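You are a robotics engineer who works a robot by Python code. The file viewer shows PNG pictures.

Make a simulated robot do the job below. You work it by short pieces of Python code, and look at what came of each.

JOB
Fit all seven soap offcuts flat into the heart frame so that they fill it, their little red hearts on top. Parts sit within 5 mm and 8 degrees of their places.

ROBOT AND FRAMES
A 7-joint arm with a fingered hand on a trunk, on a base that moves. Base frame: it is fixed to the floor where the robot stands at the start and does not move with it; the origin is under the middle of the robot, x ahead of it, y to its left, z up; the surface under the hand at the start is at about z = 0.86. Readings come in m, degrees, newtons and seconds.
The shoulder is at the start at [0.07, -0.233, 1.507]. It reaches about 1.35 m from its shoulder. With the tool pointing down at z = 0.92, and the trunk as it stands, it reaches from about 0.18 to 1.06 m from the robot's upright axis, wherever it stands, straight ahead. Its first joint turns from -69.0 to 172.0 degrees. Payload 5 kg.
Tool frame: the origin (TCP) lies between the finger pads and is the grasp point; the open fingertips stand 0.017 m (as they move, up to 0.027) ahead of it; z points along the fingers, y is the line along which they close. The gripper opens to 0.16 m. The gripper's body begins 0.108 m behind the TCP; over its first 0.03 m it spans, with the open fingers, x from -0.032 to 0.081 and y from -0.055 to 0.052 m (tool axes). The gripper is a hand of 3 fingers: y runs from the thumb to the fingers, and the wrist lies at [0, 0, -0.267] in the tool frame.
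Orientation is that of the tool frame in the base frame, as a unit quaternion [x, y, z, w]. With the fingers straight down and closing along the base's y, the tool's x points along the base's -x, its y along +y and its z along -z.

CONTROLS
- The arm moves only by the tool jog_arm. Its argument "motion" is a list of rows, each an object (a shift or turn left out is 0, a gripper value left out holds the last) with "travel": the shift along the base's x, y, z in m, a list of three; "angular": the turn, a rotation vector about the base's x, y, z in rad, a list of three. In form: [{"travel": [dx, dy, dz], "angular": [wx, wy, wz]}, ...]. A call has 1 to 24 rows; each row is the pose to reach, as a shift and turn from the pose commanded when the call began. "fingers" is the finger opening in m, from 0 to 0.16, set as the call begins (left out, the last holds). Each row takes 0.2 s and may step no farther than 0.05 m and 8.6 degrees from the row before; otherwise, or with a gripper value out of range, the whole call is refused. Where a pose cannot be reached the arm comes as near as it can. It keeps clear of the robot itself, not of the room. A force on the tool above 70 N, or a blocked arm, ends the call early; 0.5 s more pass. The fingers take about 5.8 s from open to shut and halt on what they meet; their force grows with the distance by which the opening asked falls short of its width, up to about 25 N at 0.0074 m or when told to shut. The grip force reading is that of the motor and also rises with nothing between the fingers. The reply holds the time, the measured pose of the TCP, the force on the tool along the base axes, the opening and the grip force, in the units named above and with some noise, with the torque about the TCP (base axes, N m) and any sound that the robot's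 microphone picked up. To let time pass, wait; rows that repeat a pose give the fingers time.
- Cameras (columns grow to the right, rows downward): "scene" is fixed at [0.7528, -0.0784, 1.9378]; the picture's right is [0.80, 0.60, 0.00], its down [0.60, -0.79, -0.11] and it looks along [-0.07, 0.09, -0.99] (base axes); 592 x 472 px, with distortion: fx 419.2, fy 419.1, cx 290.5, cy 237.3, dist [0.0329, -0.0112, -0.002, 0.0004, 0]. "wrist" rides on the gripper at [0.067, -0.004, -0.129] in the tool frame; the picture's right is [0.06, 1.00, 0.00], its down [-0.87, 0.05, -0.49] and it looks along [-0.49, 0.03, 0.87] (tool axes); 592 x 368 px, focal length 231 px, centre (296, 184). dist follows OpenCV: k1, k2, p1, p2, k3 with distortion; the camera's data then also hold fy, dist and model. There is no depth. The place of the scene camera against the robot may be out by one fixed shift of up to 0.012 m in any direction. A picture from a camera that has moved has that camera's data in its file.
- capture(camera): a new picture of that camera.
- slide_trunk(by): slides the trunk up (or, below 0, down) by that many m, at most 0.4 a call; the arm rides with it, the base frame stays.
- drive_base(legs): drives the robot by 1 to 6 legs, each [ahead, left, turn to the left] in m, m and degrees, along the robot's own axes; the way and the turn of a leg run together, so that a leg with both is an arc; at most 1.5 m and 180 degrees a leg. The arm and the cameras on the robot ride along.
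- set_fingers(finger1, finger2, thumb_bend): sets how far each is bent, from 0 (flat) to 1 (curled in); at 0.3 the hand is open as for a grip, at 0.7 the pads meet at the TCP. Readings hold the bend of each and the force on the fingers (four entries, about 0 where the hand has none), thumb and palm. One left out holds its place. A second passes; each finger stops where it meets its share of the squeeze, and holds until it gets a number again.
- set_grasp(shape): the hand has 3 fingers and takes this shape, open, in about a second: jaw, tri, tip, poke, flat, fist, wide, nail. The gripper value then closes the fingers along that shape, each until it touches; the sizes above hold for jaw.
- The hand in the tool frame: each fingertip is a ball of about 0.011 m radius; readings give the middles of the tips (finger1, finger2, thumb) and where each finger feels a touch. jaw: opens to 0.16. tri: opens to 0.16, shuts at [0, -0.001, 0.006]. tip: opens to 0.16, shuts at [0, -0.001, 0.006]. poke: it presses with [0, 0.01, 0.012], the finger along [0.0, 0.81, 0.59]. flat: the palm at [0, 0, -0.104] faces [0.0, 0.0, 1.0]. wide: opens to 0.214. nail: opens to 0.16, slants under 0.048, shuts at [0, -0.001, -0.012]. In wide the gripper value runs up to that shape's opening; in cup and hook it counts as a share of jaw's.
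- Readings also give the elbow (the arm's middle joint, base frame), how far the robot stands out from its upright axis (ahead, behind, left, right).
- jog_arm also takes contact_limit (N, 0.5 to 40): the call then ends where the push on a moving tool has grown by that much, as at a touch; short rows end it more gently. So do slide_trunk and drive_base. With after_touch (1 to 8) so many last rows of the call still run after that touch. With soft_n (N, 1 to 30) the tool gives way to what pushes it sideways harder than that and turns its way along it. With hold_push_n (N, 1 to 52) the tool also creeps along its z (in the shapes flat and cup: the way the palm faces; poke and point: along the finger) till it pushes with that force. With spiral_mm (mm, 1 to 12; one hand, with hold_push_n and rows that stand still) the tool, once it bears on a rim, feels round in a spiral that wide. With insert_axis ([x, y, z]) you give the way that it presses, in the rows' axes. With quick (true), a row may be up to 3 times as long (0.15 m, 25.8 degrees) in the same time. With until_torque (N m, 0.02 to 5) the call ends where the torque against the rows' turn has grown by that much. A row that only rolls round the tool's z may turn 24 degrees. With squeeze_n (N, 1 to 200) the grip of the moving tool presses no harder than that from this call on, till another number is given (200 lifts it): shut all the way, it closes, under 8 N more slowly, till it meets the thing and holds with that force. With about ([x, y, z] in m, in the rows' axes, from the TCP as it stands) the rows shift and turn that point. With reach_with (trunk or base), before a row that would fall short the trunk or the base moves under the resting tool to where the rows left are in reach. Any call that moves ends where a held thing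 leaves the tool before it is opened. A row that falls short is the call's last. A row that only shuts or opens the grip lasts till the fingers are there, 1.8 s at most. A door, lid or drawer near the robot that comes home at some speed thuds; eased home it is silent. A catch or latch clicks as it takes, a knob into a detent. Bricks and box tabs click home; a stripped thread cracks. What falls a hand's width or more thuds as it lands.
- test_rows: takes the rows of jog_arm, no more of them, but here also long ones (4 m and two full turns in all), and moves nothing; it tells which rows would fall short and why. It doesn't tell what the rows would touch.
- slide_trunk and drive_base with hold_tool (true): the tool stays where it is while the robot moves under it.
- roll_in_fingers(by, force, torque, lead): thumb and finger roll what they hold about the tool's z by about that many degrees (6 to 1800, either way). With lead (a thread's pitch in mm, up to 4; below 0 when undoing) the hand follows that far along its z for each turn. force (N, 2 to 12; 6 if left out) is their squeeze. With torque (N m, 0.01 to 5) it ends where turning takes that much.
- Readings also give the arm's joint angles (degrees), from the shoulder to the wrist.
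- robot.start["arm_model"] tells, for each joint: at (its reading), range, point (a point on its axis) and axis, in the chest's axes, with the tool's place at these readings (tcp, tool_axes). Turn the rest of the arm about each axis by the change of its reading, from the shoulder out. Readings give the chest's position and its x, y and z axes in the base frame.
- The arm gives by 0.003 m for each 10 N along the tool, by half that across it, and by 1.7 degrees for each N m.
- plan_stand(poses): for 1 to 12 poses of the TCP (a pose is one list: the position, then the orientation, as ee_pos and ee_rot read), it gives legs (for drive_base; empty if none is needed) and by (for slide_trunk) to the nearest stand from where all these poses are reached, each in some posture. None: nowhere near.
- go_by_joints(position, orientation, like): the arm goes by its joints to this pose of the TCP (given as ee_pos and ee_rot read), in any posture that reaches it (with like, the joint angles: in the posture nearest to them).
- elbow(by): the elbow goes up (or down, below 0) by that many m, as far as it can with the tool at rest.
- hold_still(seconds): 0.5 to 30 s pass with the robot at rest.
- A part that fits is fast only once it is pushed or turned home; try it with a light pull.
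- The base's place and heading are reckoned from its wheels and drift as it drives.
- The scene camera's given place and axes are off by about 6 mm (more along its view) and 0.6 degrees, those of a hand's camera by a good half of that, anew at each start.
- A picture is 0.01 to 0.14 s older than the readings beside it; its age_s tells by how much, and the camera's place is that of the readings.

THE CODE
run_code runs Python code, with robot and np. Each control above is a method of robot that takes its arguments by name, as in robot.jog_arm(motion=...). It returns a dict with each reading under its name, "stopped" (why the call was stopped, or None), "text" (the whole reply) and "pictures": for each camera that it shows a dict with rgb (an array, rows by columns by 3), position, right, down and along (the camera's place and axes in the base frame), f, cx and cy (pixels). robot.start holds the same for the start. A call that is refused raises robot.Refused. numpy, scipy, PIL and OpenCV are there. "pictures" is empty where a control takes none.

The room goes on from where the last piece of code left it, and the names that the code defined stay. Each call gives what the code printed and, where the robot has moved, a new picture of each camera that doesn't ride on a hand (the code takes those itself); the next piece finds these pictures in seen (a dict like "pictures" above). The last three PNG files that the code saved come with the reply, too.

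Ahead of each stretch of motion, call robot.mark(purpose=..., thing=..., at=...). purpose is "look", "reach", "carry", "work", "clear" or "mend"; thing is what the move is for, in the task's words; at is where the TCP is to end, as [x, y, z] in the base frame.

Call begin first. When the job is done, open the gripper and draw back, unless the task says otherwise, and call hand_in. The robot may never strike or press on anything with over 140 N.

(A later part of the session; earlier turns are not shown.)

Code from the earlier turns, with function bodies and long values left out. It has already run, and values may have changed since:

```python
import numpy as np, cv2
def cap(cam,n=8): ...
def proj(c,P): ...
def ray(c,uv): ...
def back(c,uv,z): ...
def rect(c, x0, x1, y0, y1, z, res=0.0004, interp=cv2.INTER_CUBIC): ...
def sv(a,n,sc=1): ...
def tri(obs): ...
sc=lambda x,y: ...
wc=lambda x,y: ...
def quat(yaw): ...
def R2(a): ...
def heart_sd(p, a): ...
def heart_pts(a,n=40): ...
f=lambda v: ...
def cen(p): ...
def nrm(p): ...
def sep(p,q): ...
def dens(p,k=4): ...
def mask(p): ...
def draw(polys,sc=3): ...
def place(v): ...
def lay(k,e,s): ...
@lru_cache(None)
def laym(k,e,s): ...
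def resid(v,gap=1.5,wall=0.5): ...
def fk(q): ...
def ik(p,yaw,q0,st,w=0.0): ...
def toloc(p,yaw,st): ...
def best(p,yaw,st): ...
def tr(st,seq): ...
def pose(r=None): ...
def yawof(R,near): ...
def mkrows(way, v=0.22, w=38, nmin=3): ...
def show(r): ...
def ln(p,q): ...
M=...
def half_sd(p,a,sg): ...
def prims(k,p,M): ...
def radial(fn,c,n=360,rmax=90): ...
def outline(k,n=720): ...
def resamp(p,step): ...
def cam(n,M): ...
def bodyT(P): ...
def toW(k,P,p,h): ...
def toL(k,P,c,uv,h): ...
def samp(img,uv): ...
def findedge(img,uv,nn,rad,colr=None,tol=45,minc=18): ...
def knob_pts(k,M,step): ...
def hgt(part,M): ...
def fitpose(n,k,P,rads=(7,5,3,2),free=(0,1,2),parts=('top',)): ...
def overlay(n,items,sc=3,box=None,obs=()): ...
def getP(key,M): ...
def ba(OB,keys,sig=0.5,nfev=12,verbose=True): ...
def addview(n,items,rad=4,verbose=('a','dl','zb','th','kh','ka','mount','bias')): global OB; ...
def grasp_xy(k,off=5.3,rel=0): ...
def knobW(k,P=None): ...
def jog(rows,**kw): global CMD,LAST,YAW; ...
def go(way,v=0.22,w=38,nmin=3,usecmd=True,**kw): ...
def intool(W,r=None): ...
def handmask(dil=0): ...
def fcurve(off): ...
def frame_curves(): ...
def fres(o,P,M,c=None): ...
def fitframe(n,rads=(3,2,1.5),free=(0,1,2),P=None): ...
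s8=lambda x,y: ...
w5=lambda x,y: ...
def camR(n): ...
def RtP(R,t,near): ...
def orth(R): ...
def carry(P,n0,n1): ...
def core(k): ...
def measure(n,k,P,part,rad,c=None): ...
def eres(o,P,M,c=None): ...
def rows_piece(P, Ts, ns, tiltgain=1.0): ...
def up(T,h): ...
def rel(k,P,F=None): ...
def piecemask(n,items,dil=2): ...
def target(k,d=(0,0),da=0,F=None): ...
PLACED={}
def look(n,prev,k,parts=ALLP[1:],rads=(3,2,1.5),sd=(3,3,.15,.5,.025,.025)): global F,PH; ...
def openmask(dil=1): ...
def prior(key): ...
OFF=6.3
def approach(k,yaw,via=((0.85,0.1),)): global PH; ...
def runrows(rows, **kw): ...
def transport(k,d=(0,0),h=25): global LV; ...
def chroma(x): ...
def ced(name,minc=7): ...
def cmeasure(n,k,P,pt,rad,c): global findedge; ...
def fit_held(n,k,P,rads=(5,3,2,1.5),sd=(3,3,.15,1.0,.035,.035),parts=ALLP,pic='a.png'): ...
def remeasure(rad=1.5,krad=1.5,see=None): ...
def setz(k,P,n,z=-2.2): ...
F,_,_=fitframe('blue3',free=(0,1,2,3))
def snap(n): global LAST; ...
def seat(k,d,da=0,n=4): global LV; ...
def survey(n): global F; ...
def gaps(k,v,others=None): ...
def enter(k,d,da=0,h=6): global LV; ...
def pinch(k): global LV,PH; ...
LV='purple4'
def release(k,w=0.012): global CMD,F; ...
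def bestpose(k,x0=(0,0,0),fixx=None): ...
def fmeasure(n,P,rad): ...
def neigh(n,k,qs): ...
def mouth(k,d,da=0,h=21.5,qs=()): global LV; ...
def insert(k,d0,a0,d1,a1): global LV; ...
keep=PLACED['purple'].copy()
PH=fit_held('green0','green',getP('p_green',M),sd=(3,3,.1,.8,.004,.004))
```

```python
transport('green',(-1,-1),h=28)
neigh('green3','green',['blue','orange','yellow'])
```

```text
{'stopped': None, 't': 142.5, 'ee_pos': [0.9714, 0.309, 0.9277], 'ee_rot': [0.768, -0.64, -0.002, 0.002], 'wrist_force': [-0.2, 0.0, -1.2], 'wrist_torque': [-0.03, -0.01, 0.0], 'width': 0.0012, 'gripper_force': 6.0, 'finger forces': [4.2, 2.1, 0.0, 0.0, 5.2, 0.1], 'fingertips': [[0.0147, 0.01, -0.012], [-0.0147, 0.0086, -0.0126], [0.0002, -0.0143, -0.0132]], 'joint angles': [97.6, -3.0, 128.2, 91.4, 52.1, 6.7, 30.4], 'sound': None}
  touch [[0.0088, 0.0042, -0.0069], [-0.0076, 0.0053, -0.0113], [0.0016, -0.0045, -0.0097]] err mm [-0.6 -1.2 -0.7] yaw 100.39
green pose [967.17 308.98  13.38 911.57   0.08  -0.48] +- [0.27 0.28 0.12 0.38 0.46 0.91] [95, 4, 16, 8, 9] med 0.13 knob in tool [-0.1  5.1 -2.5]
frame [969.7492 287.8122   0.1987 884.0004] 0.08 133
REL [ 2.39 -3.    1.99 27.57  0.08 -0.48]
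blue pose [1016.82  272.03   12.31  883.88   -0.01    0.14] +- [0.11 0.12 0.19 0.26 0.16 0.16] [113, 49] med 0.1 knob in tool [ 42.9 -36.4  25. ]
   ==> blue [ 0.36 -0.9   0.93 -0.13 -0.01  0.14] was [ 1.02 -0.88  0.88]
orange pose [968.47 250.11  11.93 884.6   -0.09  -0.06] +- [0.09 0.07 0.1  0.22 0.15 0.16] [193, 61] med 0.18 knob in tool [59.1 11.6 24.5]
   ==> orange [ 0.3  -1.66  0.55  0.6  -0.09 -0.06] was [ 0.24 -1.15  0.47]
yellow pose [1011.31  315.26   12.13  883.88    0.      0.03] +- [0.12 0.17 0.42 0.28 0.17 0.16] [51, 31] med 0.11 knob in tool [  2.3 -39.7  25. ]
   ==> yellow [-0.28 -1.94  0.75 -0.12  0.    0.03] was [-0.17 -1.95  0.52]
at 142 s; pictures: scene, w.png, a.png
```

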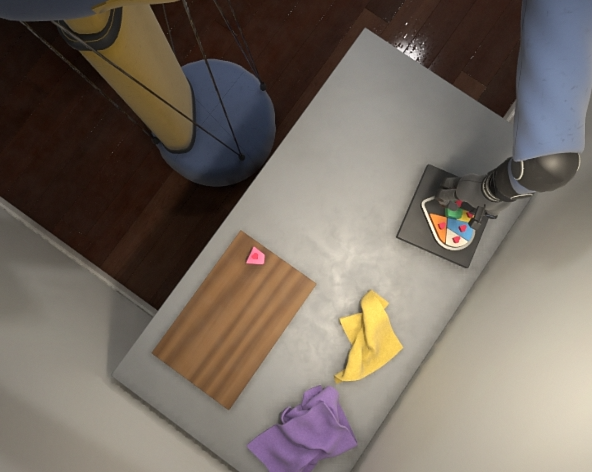

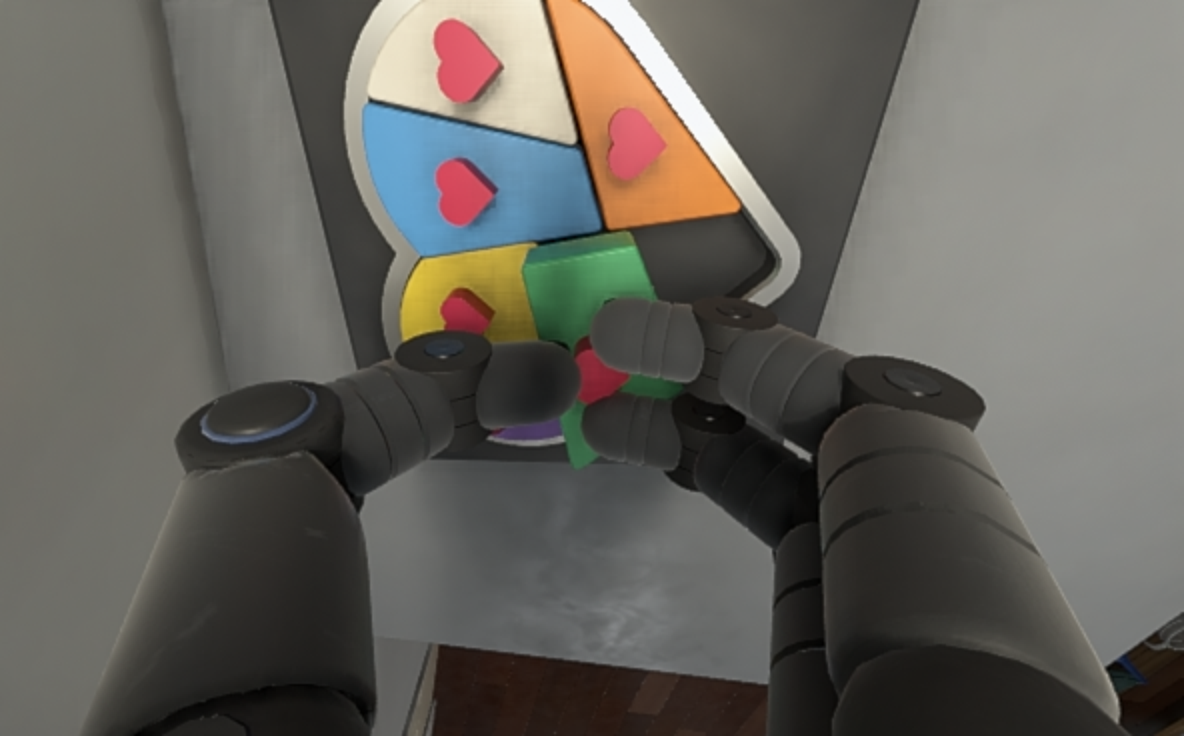

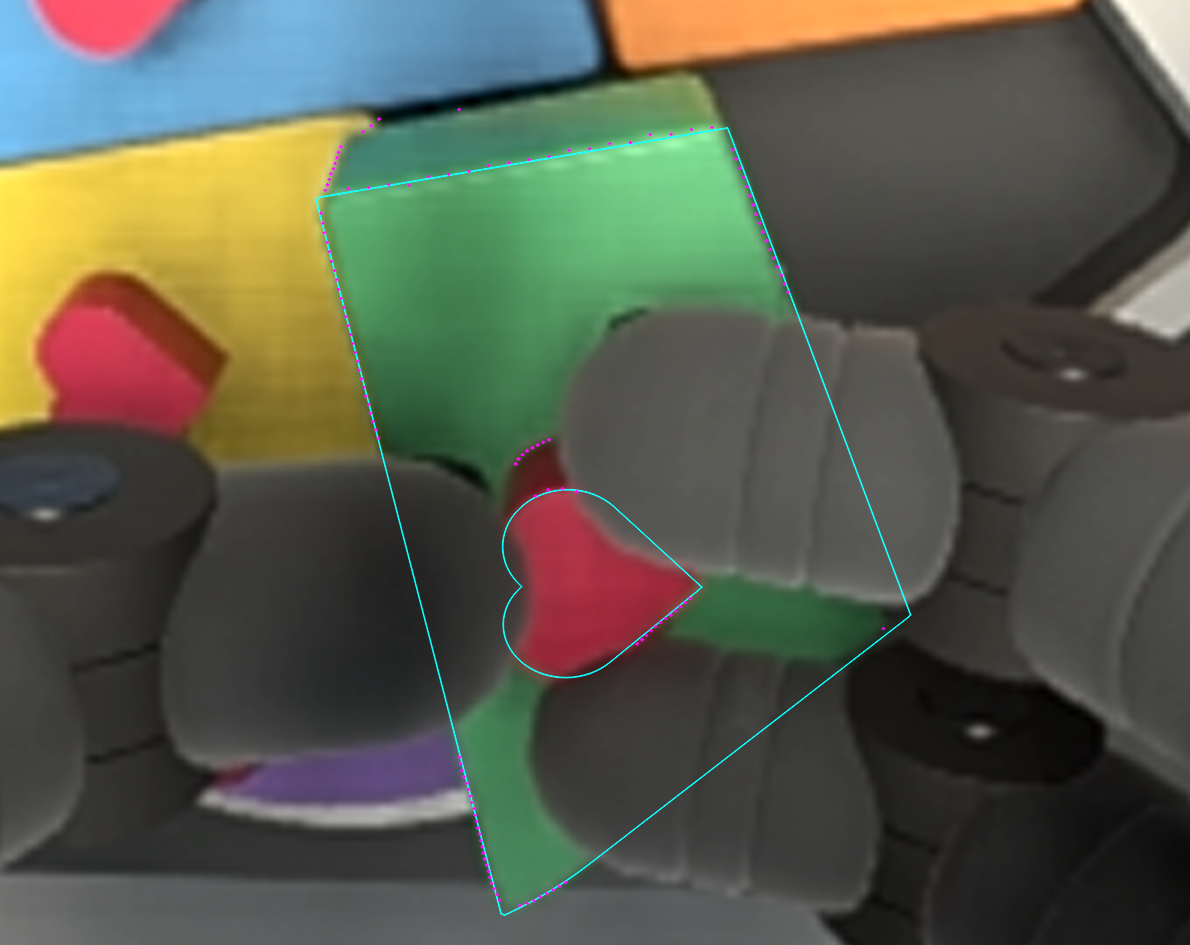

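```python
PLACED['blue']=np.array([0.7,-0.9,0.9]);PLACED['orange']=np.array([0.28,-1.35,0.5]);PLACED['yellow']=np.array([-0.22,-1.95,0.6])
mouth('green',(-1.2,-0.6),0.1,qs=['yellow'])
```

```text
{'stopped': None, 't': 143.3, 'ee_pos': [0.9686, 0.312, 0.9216], 'ee_rot': [0.758, -0.652, -0.005, 0.002], 'wrist_force': [-0.6, 0.8, -0.1], 'wrist_torque': [-0.04, 0.01, 0.01], 'width': 0.0011, 'gripper_force': 6.2, 'finger forces': [4.1, 2.0, 0.0, 0.0, 5.2, 0.0], 'fingertips': [[0.0147, 0.01, -0.012], [-0.0147, 0.0086, -0.0126], [0.0002, -0.0143, -0.0132]], 'joint angles': [97.4, -3.0, 128.8, 91.4, 51.7, 6.5, 32.1], 'sound': None}
  touch [[0.0091, 0.0044, -0.0069], [-0.0075, 0.0057, -0.0107], [0.0012, -0.0057, -0.0102]] err mm [ 0.5  0.3 -0.7] yaw 98.6
green pose [961.95 310.83  11.61 904.82   0.14  -0.39] +- [0.21 0.16 0.12 0.22 0.31 0.67] [95, 12, 16, 8, 9] med 0.12 knob in tool [-0.1  5.  -2.4]
frame [968.4687 287.1089   0.1982 883.4265] 0.08 126
REL [-0.98  0.27  0.26 21.4   0.14 -0.39]
yellow pose [1010.04  314.51   12.5   883.31   -0.01    0.05] +- [0.12 0.16 0.36 0.28 0.17 0.16] [61, 26] med 0.11 knob in tool [  4.1 -43.4  18.6]
   ==> yellow [-0.29 -1.96  1.15 -0.12 -0.01  0.05] was [-0.22 -1.95  0.6 ]
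{'wall': 0.17, 'blue': 3.16, 'orange': 3.0, 'purple': 2.92, 'yellow': 1.53}
at 143 s; pictures: scene, w.png, a.png
```

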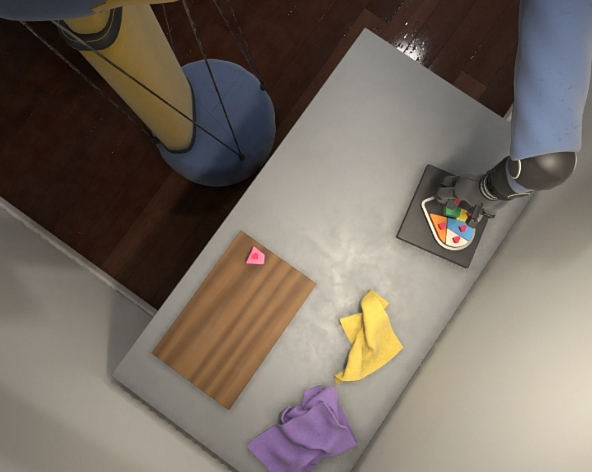

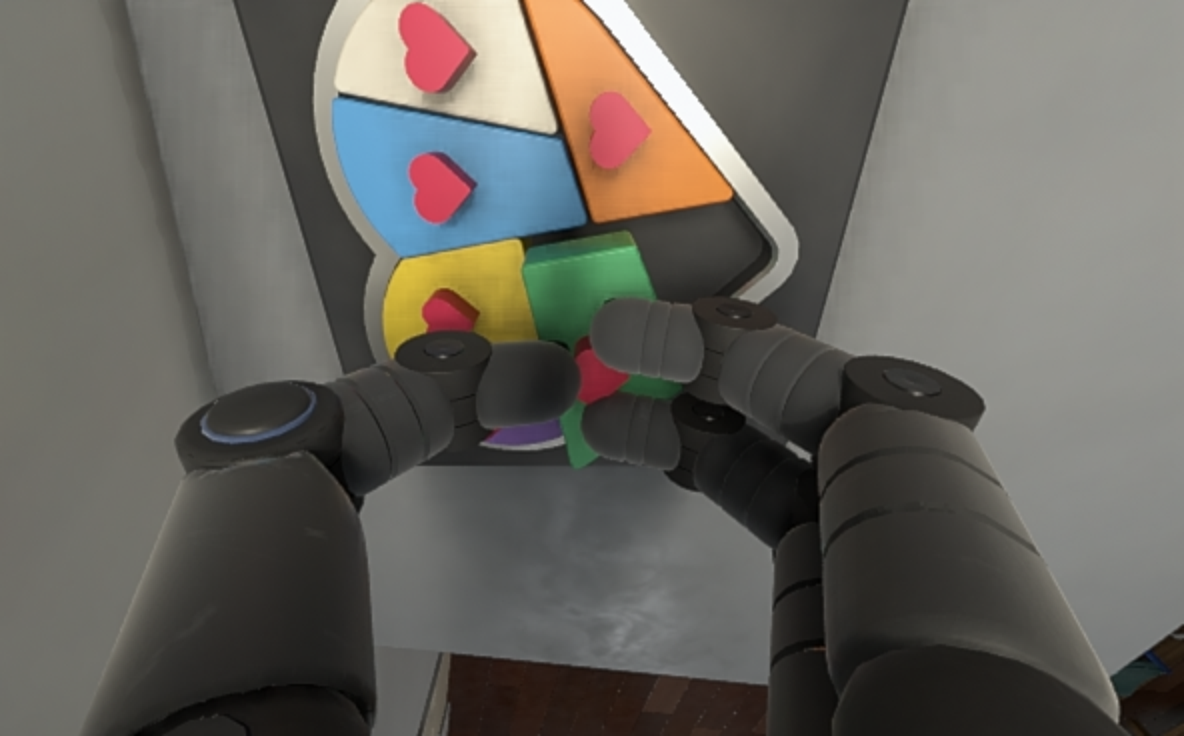

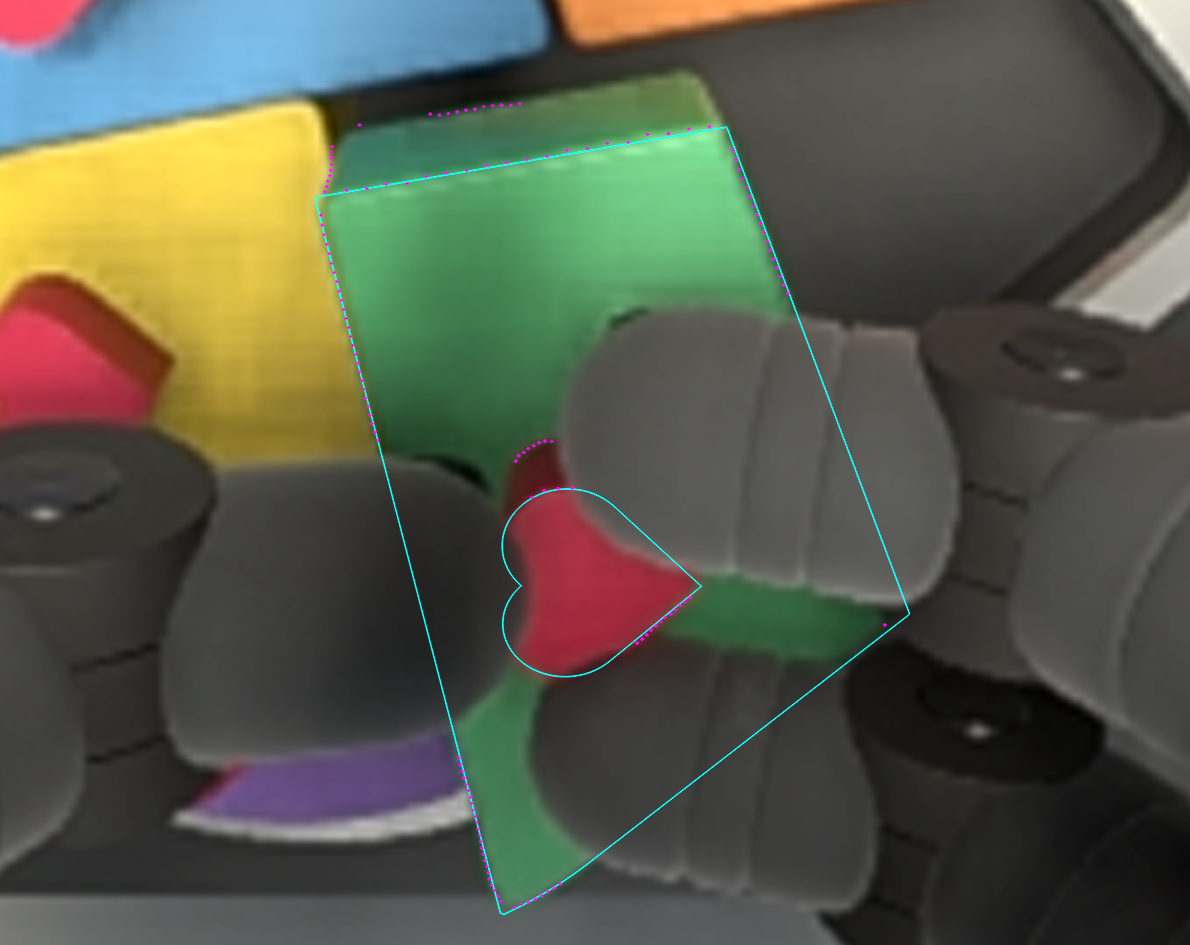

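```python
print(gaps('yellow',PLACED['yellow']),gaps('green',np.array([1.3,0,0.2])))
k='green'; Tt=lambda d,h,a=0.2:up(target(k,d,a,F),h)
jog(rows_piece(PH,[Tt((-1,-0.4),16.5),Tt((-0.5,-1.2),12.5),Tt((-0.3,-1.1),8),Tt((1.3,0),2.5),Tt((1.3,0),-2)],[3,2,2,3,4],0),contact_limit=2.5)
look(k+'5',LV,k,parts=('top','knob','kbot'),sd=(1,1,.03,.3,.02,.02)); LV=k+'5'
```

```text
{'wall': -0.04, 'blue': 0.24, 'purple': 2.77} {'wall': 1.77, 'blue': 2.46, 'orange': 2.35, 'purple': 0.74, 'yellow': -0.66}
{'stopped': "stopped in row 11: the force on the tool changed by as much as was asked; the commanded pose now lies on the row's line, as far along as the tool got", 't': 146.1, 'ee_pos': [0.9687, 0.312, 0.9044], 'ee_rot': [0.758, -0.652, -0.004, 0.001], 'wrist_force': [-0.3, 0.5, -0.8], 'wrist_torque': [0.02, -0.02, -0.01], 'width': 0.0009, 'gripper_force': 6.1, 'finger forces': [4.4, 2.2, 0.1, 0.0, 5.6, 0.1], 'fingertips': [[0.0147, 0.01, -0.012], [-0.0147, 0.0086, -0.0126], [0.0002, -0.0143, -0.0132]], 'joint angles': [96.0, -2.6, 129.3, 90.1, 51.1, 5.9, 32.8], 'sound': None}
  touch [[0.0089, 0.0037, -0.006], [-0.0086, 0.005, -0.0111], [0.0012, -0.0043, -0.0107]] err mm [0. 0. 0.] yaw 98.6
green pose [965.57 311.52  11.14 886.66   0.46  -0.68] +- [0.29 0.22 0.13 0.25 0.37 0.89] [94, 17, 7] med 0.17 knob in tool [-0.1  5.  -2.4]
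frame [970.0494 287.4382   0.1974 882.2632] 0.1 123
REL [ 1.06  0.23 -0.17  4.4   0.46 -0.68]
at 146 s; pictures: scene, w.png, a.png
```

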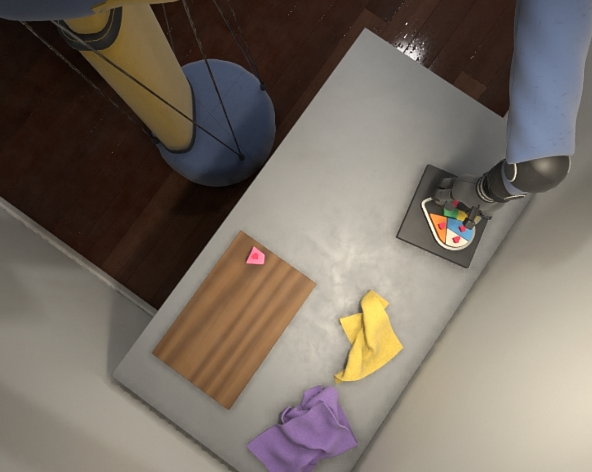

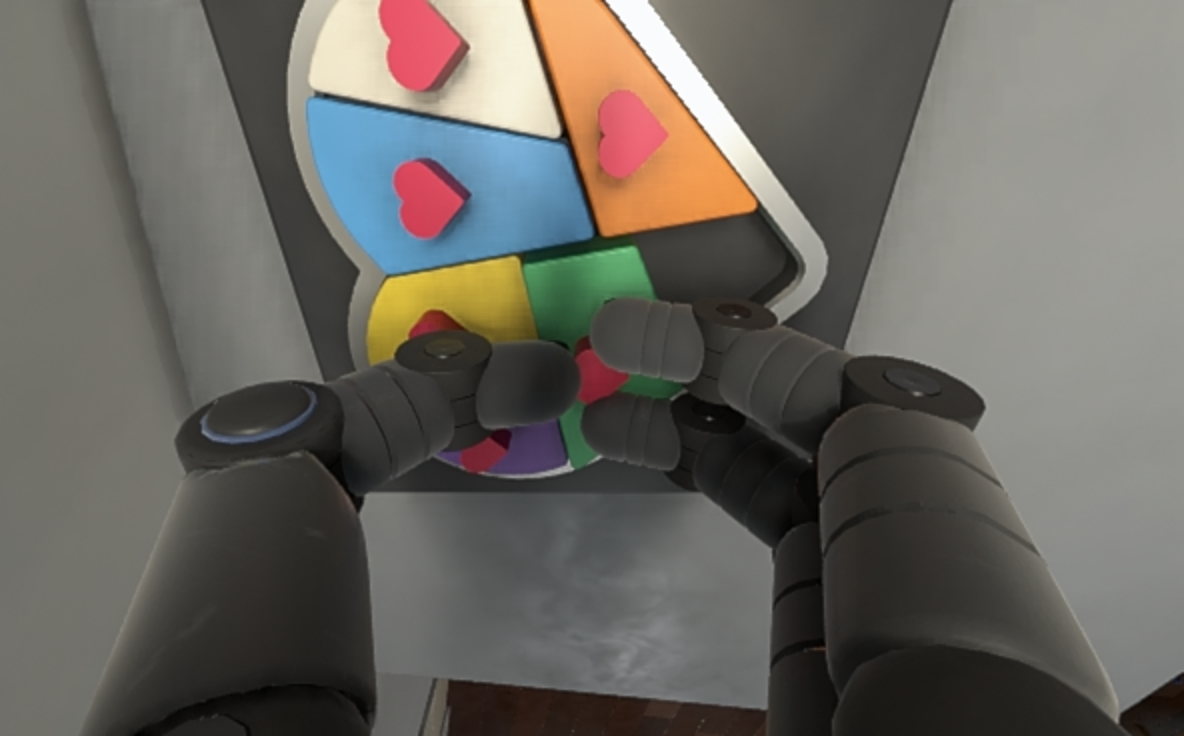

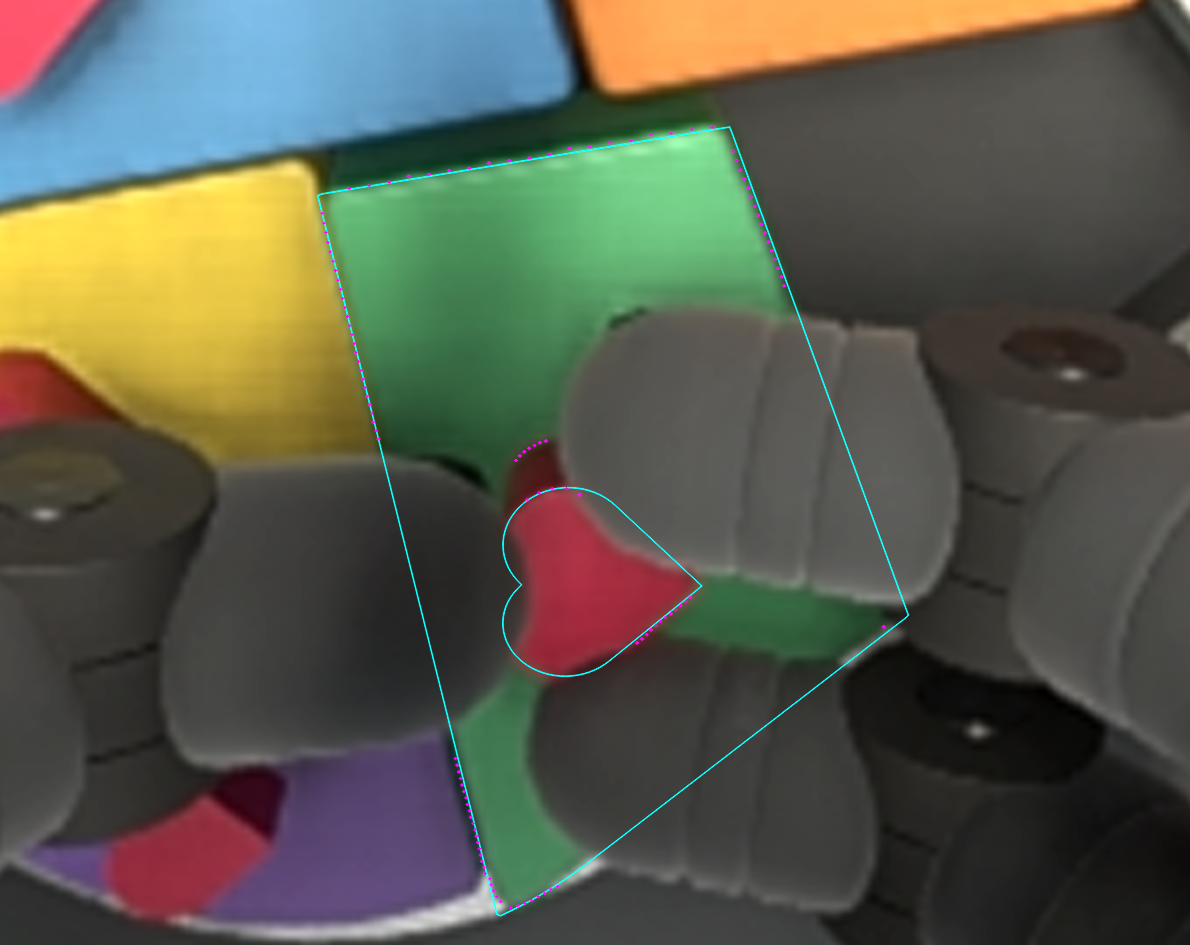

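```python
jog([{'travel':[0,0,-0.001*(i+1)]} for i in range(4)],contact_limit=2.5)
look('green5b',LV,k,parts=('top','knob','kbot'),sd=(1,1,.03,.3,.02,.02)); LV='green5b'
```

```text
{'stopped': "stopped in row 3: the force on the tool changed by as much as was asked; the commanded pose now lies on the row's line, as far along as the tool got", 't': 147.1, 'ee_pos': [0.9688, 0.3122, 0.9044], 'ee_rot': [0.758, -0.652, -0.004, 0.001], 'wrist_force': [-1.1, -0.2, 0.3], 'wrist_torque': [-0.02, -0.03, 0.01], 'width': 0.0009, 'gripper_force': 4.9, 'finger forces': [4.3, 2.3, 0.0, 0.0, 5.9, 0.0], 'fingertips': [[0.0147, 0.01, -0.012], [-0.0147, 0.0086, -0.0126], [0.0002, -0.0143, -0.0132]], 'joint angles': [96.0, -2.6, 129.3, 90.1, 51.2, 5.9, 32.8], 'sound': None}
  touch [[0.0095, 0.0043, -0.0063], [-0.0088, 0.0052, -0.0104], [-0.0001, -0.0053, -0.0107]] err mm [0. 0. 0.] yaw 98.6
green pose [965.77 311.81  11.12 886.58   0.53  -0.91] +- [0.29 0.22 0.13 0.25 0.37 0.88] [94, 17, 7] med 0.14 knob in tool [-0.   5.  -2.4]
frame [970.1074 287.5001   0.1975 882.1871] 0.09 124
REL [ 1.25  0.42 -0.19  4.39  0.53 -0.91]
at 147 s; pictures: scene, w.png, a.png
```

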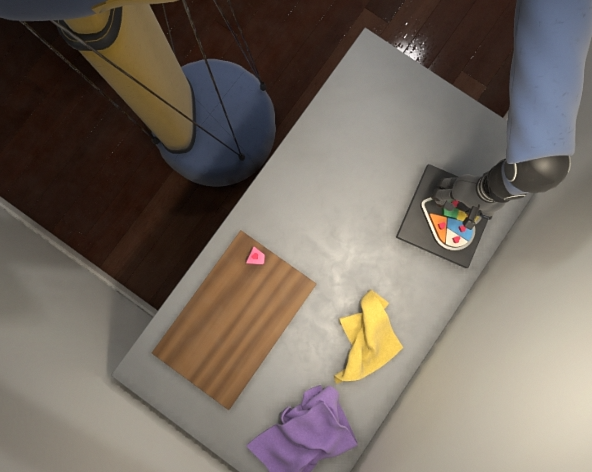

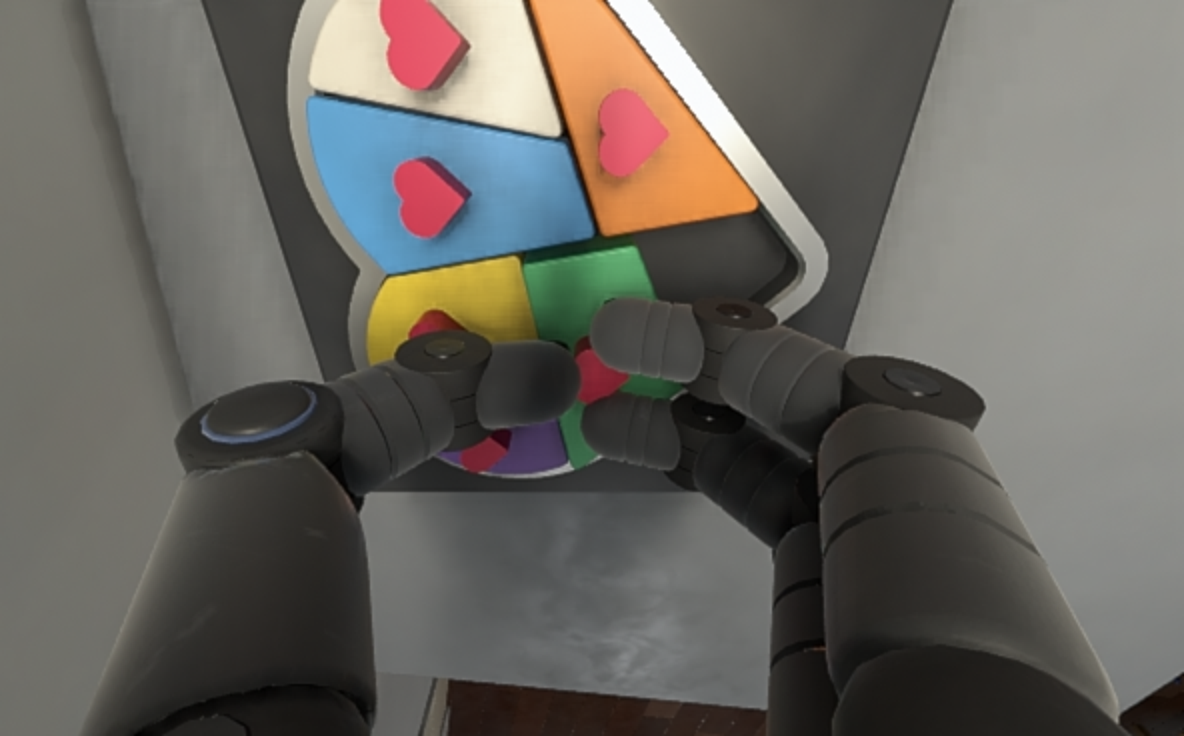

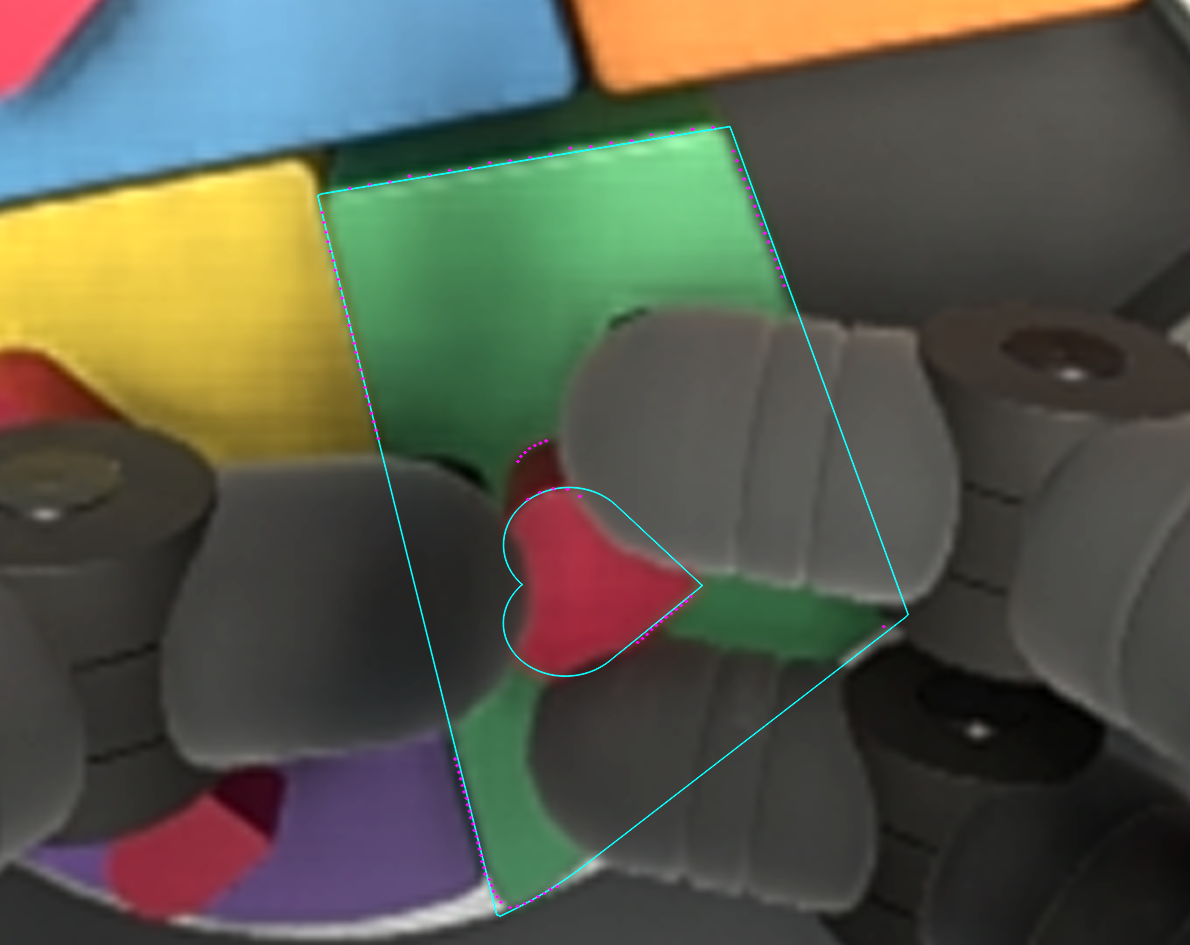

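```python
p=pose()[0]; robot.mark(purpose='clear',thing='green soap offcut',at=[float(p[0]),float(p[1]),0.945])
jog([{'travel':[0,0,z]} for z in (0.0008,0.0016,0.003,0.01)],fingers=0.008)
h=0.945-pose()[0][2]
jog([{'travel':[0,0,h*f]} for f in (.25,.7,1)],fingers=0.018)
c=snap('green6'); c['mask']=openmask(); PLACED['green']=rel('green',PH,F)[:3]; survey('green6')
print(bestpose('pink'))
```

```text
{'stopped': None, 't': 148.9, 'ee_pos': [0.968, 0.3116, 0.9139], 'ee_rot': [0.758, -0.652, -0.004, 0.002], 'wrist_force': [-0.4, 0.5, -0.5], 'wrist_torque': [-0.03, -0.01, 0.0], 'width': 0.0066, 'gripper_force': 0.1, 'finger forces': [0.1, 0.1, 0.1, 0.0, 0.0, 0.0], 'fingertips': [[0.0152, 0.0156, -0.0105], [-0.0149, 0.0138, -0.0113], [0.0001, -0.0161, -0.0129]], 'joint angles': [96.7, -2.9, 128.8, 90.9, 51.6, 6.2, 32.5], 'sound': None}
  touch None err mm [-0.8 -0.6 -0.5] yaw 98.6
{'stopped': None, 't': 150.0, 'ee_pos': [0.9686, 0.3129, 0.9441], 'ee_rot': [0.758, -0.652, -0.005, 0.002], 'wrist_force': [0.4, 0.5, -0.9], 'wrist_torque': [-0.01, 0.01, 0.02], 'width': 0.0163, 'gripper_force': 0.1, 'finger forces': [0.0, 0.0, 0.0, 0.0, 0.1, 0.0], 'fingertips': [[0.015, 0.0191, -0.0111], [-0.0152, 0.019, -0.0115], [0.0003, -0.0218, -0.0133]], 'joint angles': [98.9, -3.8, 127.6, 92.6, 52.9, 7.3, 31.9], 'sound': None}
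  touch None err mm [-0.2  0.7 -1.4] yaw 98.6
frame [969.8215 286.6339   0.1983 882.9053] 0.09 148
   ==> white [ 0.62 -0.81 -0.02  0.    0.    0.  ]
blue pose [1016.65  271.12   12.72  882.92   -0.01    0.04] +- [0.12 0.11 0.2  0.28 0.17 0.17] [105, 31, 0] med 0.12 knob in tool [ 46.  -40.6  42. ]
   ==> blue [ 0.18 -0.57  1.36  0.02 -0.01  0.04]
orange pose [968.32 249.1   12.04 883.46  -0.03   0.02] +- [0.09 0.08 0.13 0.24 0.16 0.16] [165, 74, 0] med 0.15 knob in tool [63.8  6.8 41.9]
   ==> orange [ 0.13 -1.45  0.68  0.55 -0.03  0.02]
purple pose [994.85 347.99  11.22 882.86  -0.02  -0.01] +- [0.17 0.27 0.75 0.3  0.17 0.17] [30, 0, 0] med 0.09 knob in tool [-31.4 -31.8  42.6]
   ==> purple [-0.44 -0.02 -0.14 -0.05 -0.02 -0.01]
yellow pose [1011.92  315.04   11.9   882.48   -0.      0.08] +- [0.1  0.14 0.32 0.25 0.16 0.16] [97, 56, 4] med 0.11 knob in tool [  4.7 -43.6  42.7]
   ==> yellow [ 0.42 -1.09  0.53 -0.42 -0.    0.08]
green pose [965.39 310.87  11.33 882.83  -0.11  -0.1 ] +- [0.08 0.13 0.15 0.23 0.16 0.17] [145, 52, 7] med 0.13 knob in tool [ 1.3  3.  42.8]
   ==> green [ 1.17  0.37 -0.03 -0.07 -0.11 -0.1 ]
(array([ 0.83, -0.  , -0.03]), {'wall': 1.75, 'orange': 2.63, 'green': 1.8})
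at 150 s; pictures: scene, w.png, a.png
```

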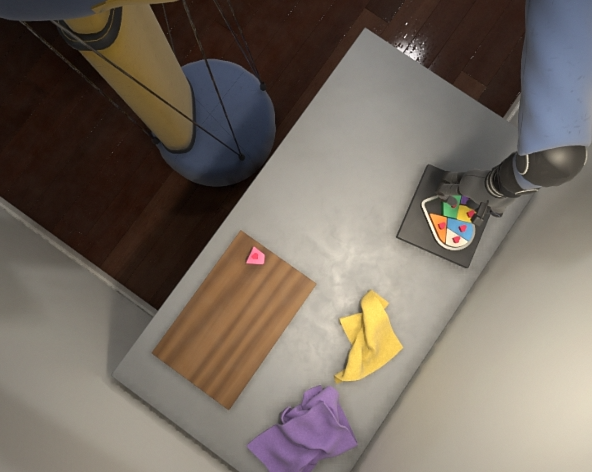

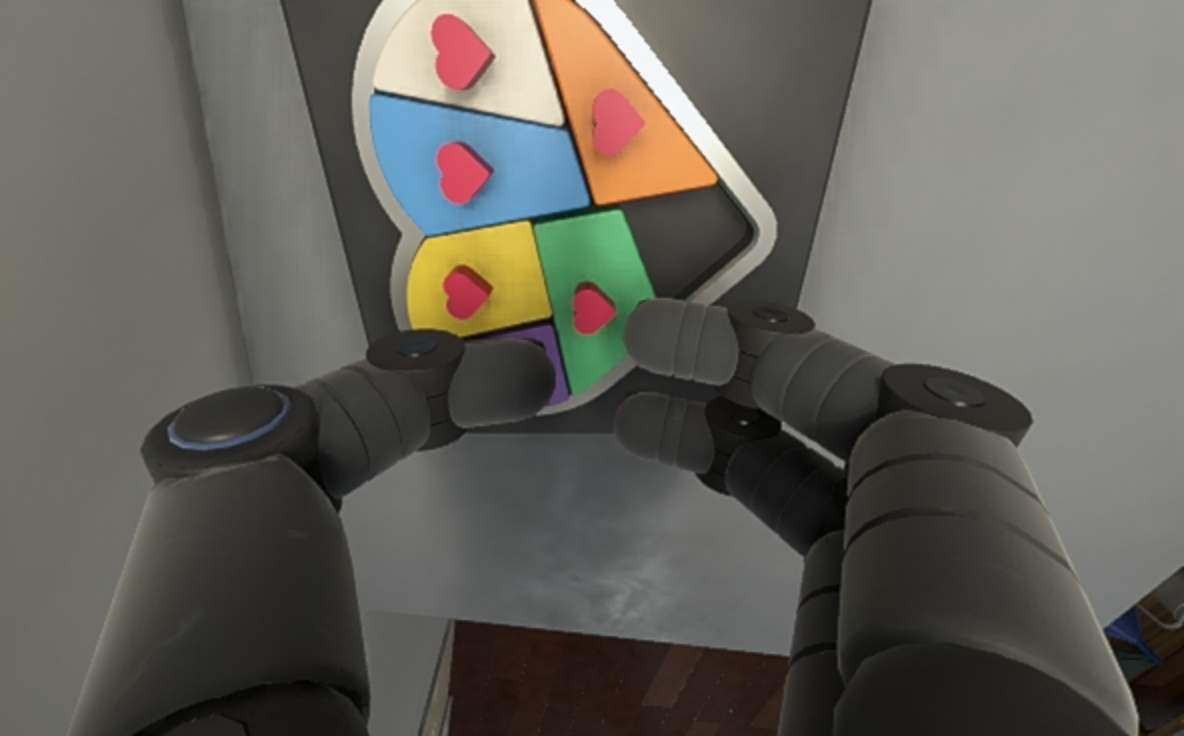

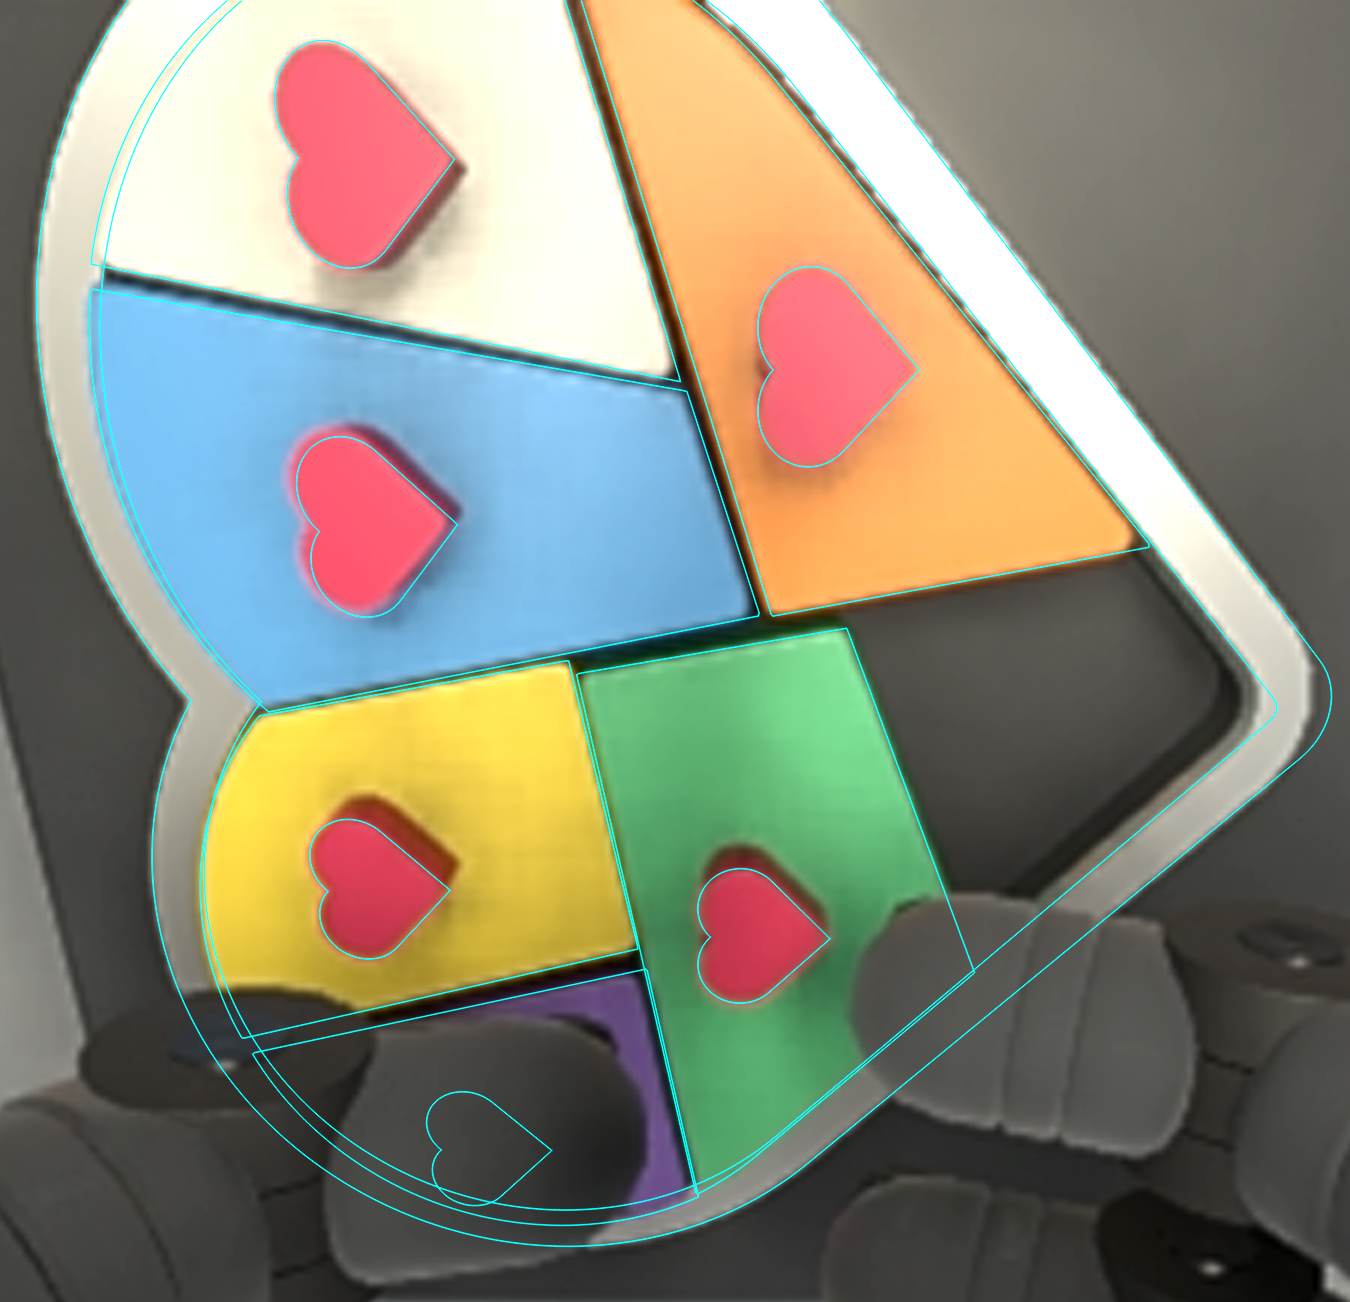

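```python
Ff=M['f_frame'].copy()
addview('green0',[(q,'p_'+q) for q in ('pink','green')],rad=3,verbose=['a','dl','cuts','k_pink','zf'])
M['f_frame']=Ff
gx,gy=grasp_xy('pink',OFF); gy=-103+(gy+103+180)%360-180
t=robot.test_rows(motion=mkrows([(*gx,0.95,gy),(*gx,0.885,gy)],v=.5,w=80))['text']; print(gy,t)
assert t.startswith('every')
approach('pink',-103)
PH=fit_held('pink0','pink',getP('p_pink',M),sd=(3,3,.1,.8,.004,.004))
```

```text
cost 217.7446453418801 n 5220 med px 0.0828143344146034
cost 224.81394948591986 n 5296 med px 0.08512722072098595
  a [87.699] +- [0.23]
  dl [0.68] +- [0.07]
  cuts [  1.742 -10.307  -2.961 -22.055   1.807  27.241  -2.733  13.567  -2.826   1.961   1.407 -32.895] +- [0.   0.06 0.   0.14 0.   0.18 0.   0.11 0.   0.18 0.   0.2 ]
  p_pink [640.738 -84.178   2.923] +- [0.33 0.36 0.  ]
  p_green [ 642.368 -179.159    4.048] +- [0.26 0.28 0.  ]
  k_pink [-34.617   2.409  -0.007] +- [0.15 0.12 0.02]
  zf [883.473] +- [0.87]
  v_green0 [-0.23   0.544 -0.254 -0.049 -0.007  0.051] +- [0.37 0.38 0.29 0.08 0.09 0.07]
-102.51631672486928 every row is in reach
fingertips at the last pose, as now bent (base frame): [[0.658, -0.072, 0.897], [0.651, -0.101, 0.896], [0.616, -0.078, 0.898]]
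{'stopped': None, 't': 153.3, 'ee_pos': [0.7957, 0.1095, 0.9509], 'ee_rot': [0.074, 0.997, 0.004, 0.001], 'wrist_force': [0.0, -0.3, 0.1], 'wrist_torque': [0.0, -0.03, 0.02], 'width': 0.0163, 'gripper_force': 0.1, 'finger forces': [0.0, 0.0, 0.0, 0.1, 0.0, 0.0], 'fingertips': [[0.015, 0.0191, -0.0111], [-0.0152, 0.019, -0.0115], [0.0003, -0.0218, -0.0133]], 'joint angles': [103.3, 7.7, 128.8, 118.7, 48.3, -6.4, 107.8], 'sound': None}
  touch None err mm [-1.3  0.6  0.6] yaw -8.49
{'stopped': None, 't': 156.3, 'ee_pos': [0.6362, -0.083, 0.9032], 'ee_rot': [0.781, 0.625, 0.001, -0.001], 'wrist_force': [0.0, -0.7, -0.2], 'wrist_torque': [-0.01, 0.0, 0.0], 'width': 0.0164, 'gripper_force': 0.0, 'finger forces': [0.1, 0.0, 0.0, 0.0, 0.0, 0.1], 'fingertips': [[0.015, 0.0191, -0.0111], [-0.0152, 0.019, -0.0115], [0.0003, -0.0218, -0.0133]], 'joint angles': [101.8, 35.0, 130.2, 125.9, 44.8, -17.0, 171.2], 'sound': None}
  touch None err mm [ 1.3 -0.1  0.2] yaw -102.66
[639.6954 -84.7821   2.9309] [640.7378 -84.1775   2.9231] 0.16536952338513253 knob in tool [ 0.3172  6.6998 13.5166]
pink pose [639.83 -84.93 167.34 868.71   0.1   -0.01] +- [0.1  0.15 0.24 0.35 0.19 0.22] [93, 35, 14, 11, 9] med 0.1 knob in tool [ 0.2  6.9 13.8]
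at 156 s; pictures: scene, w.png, a.png
```

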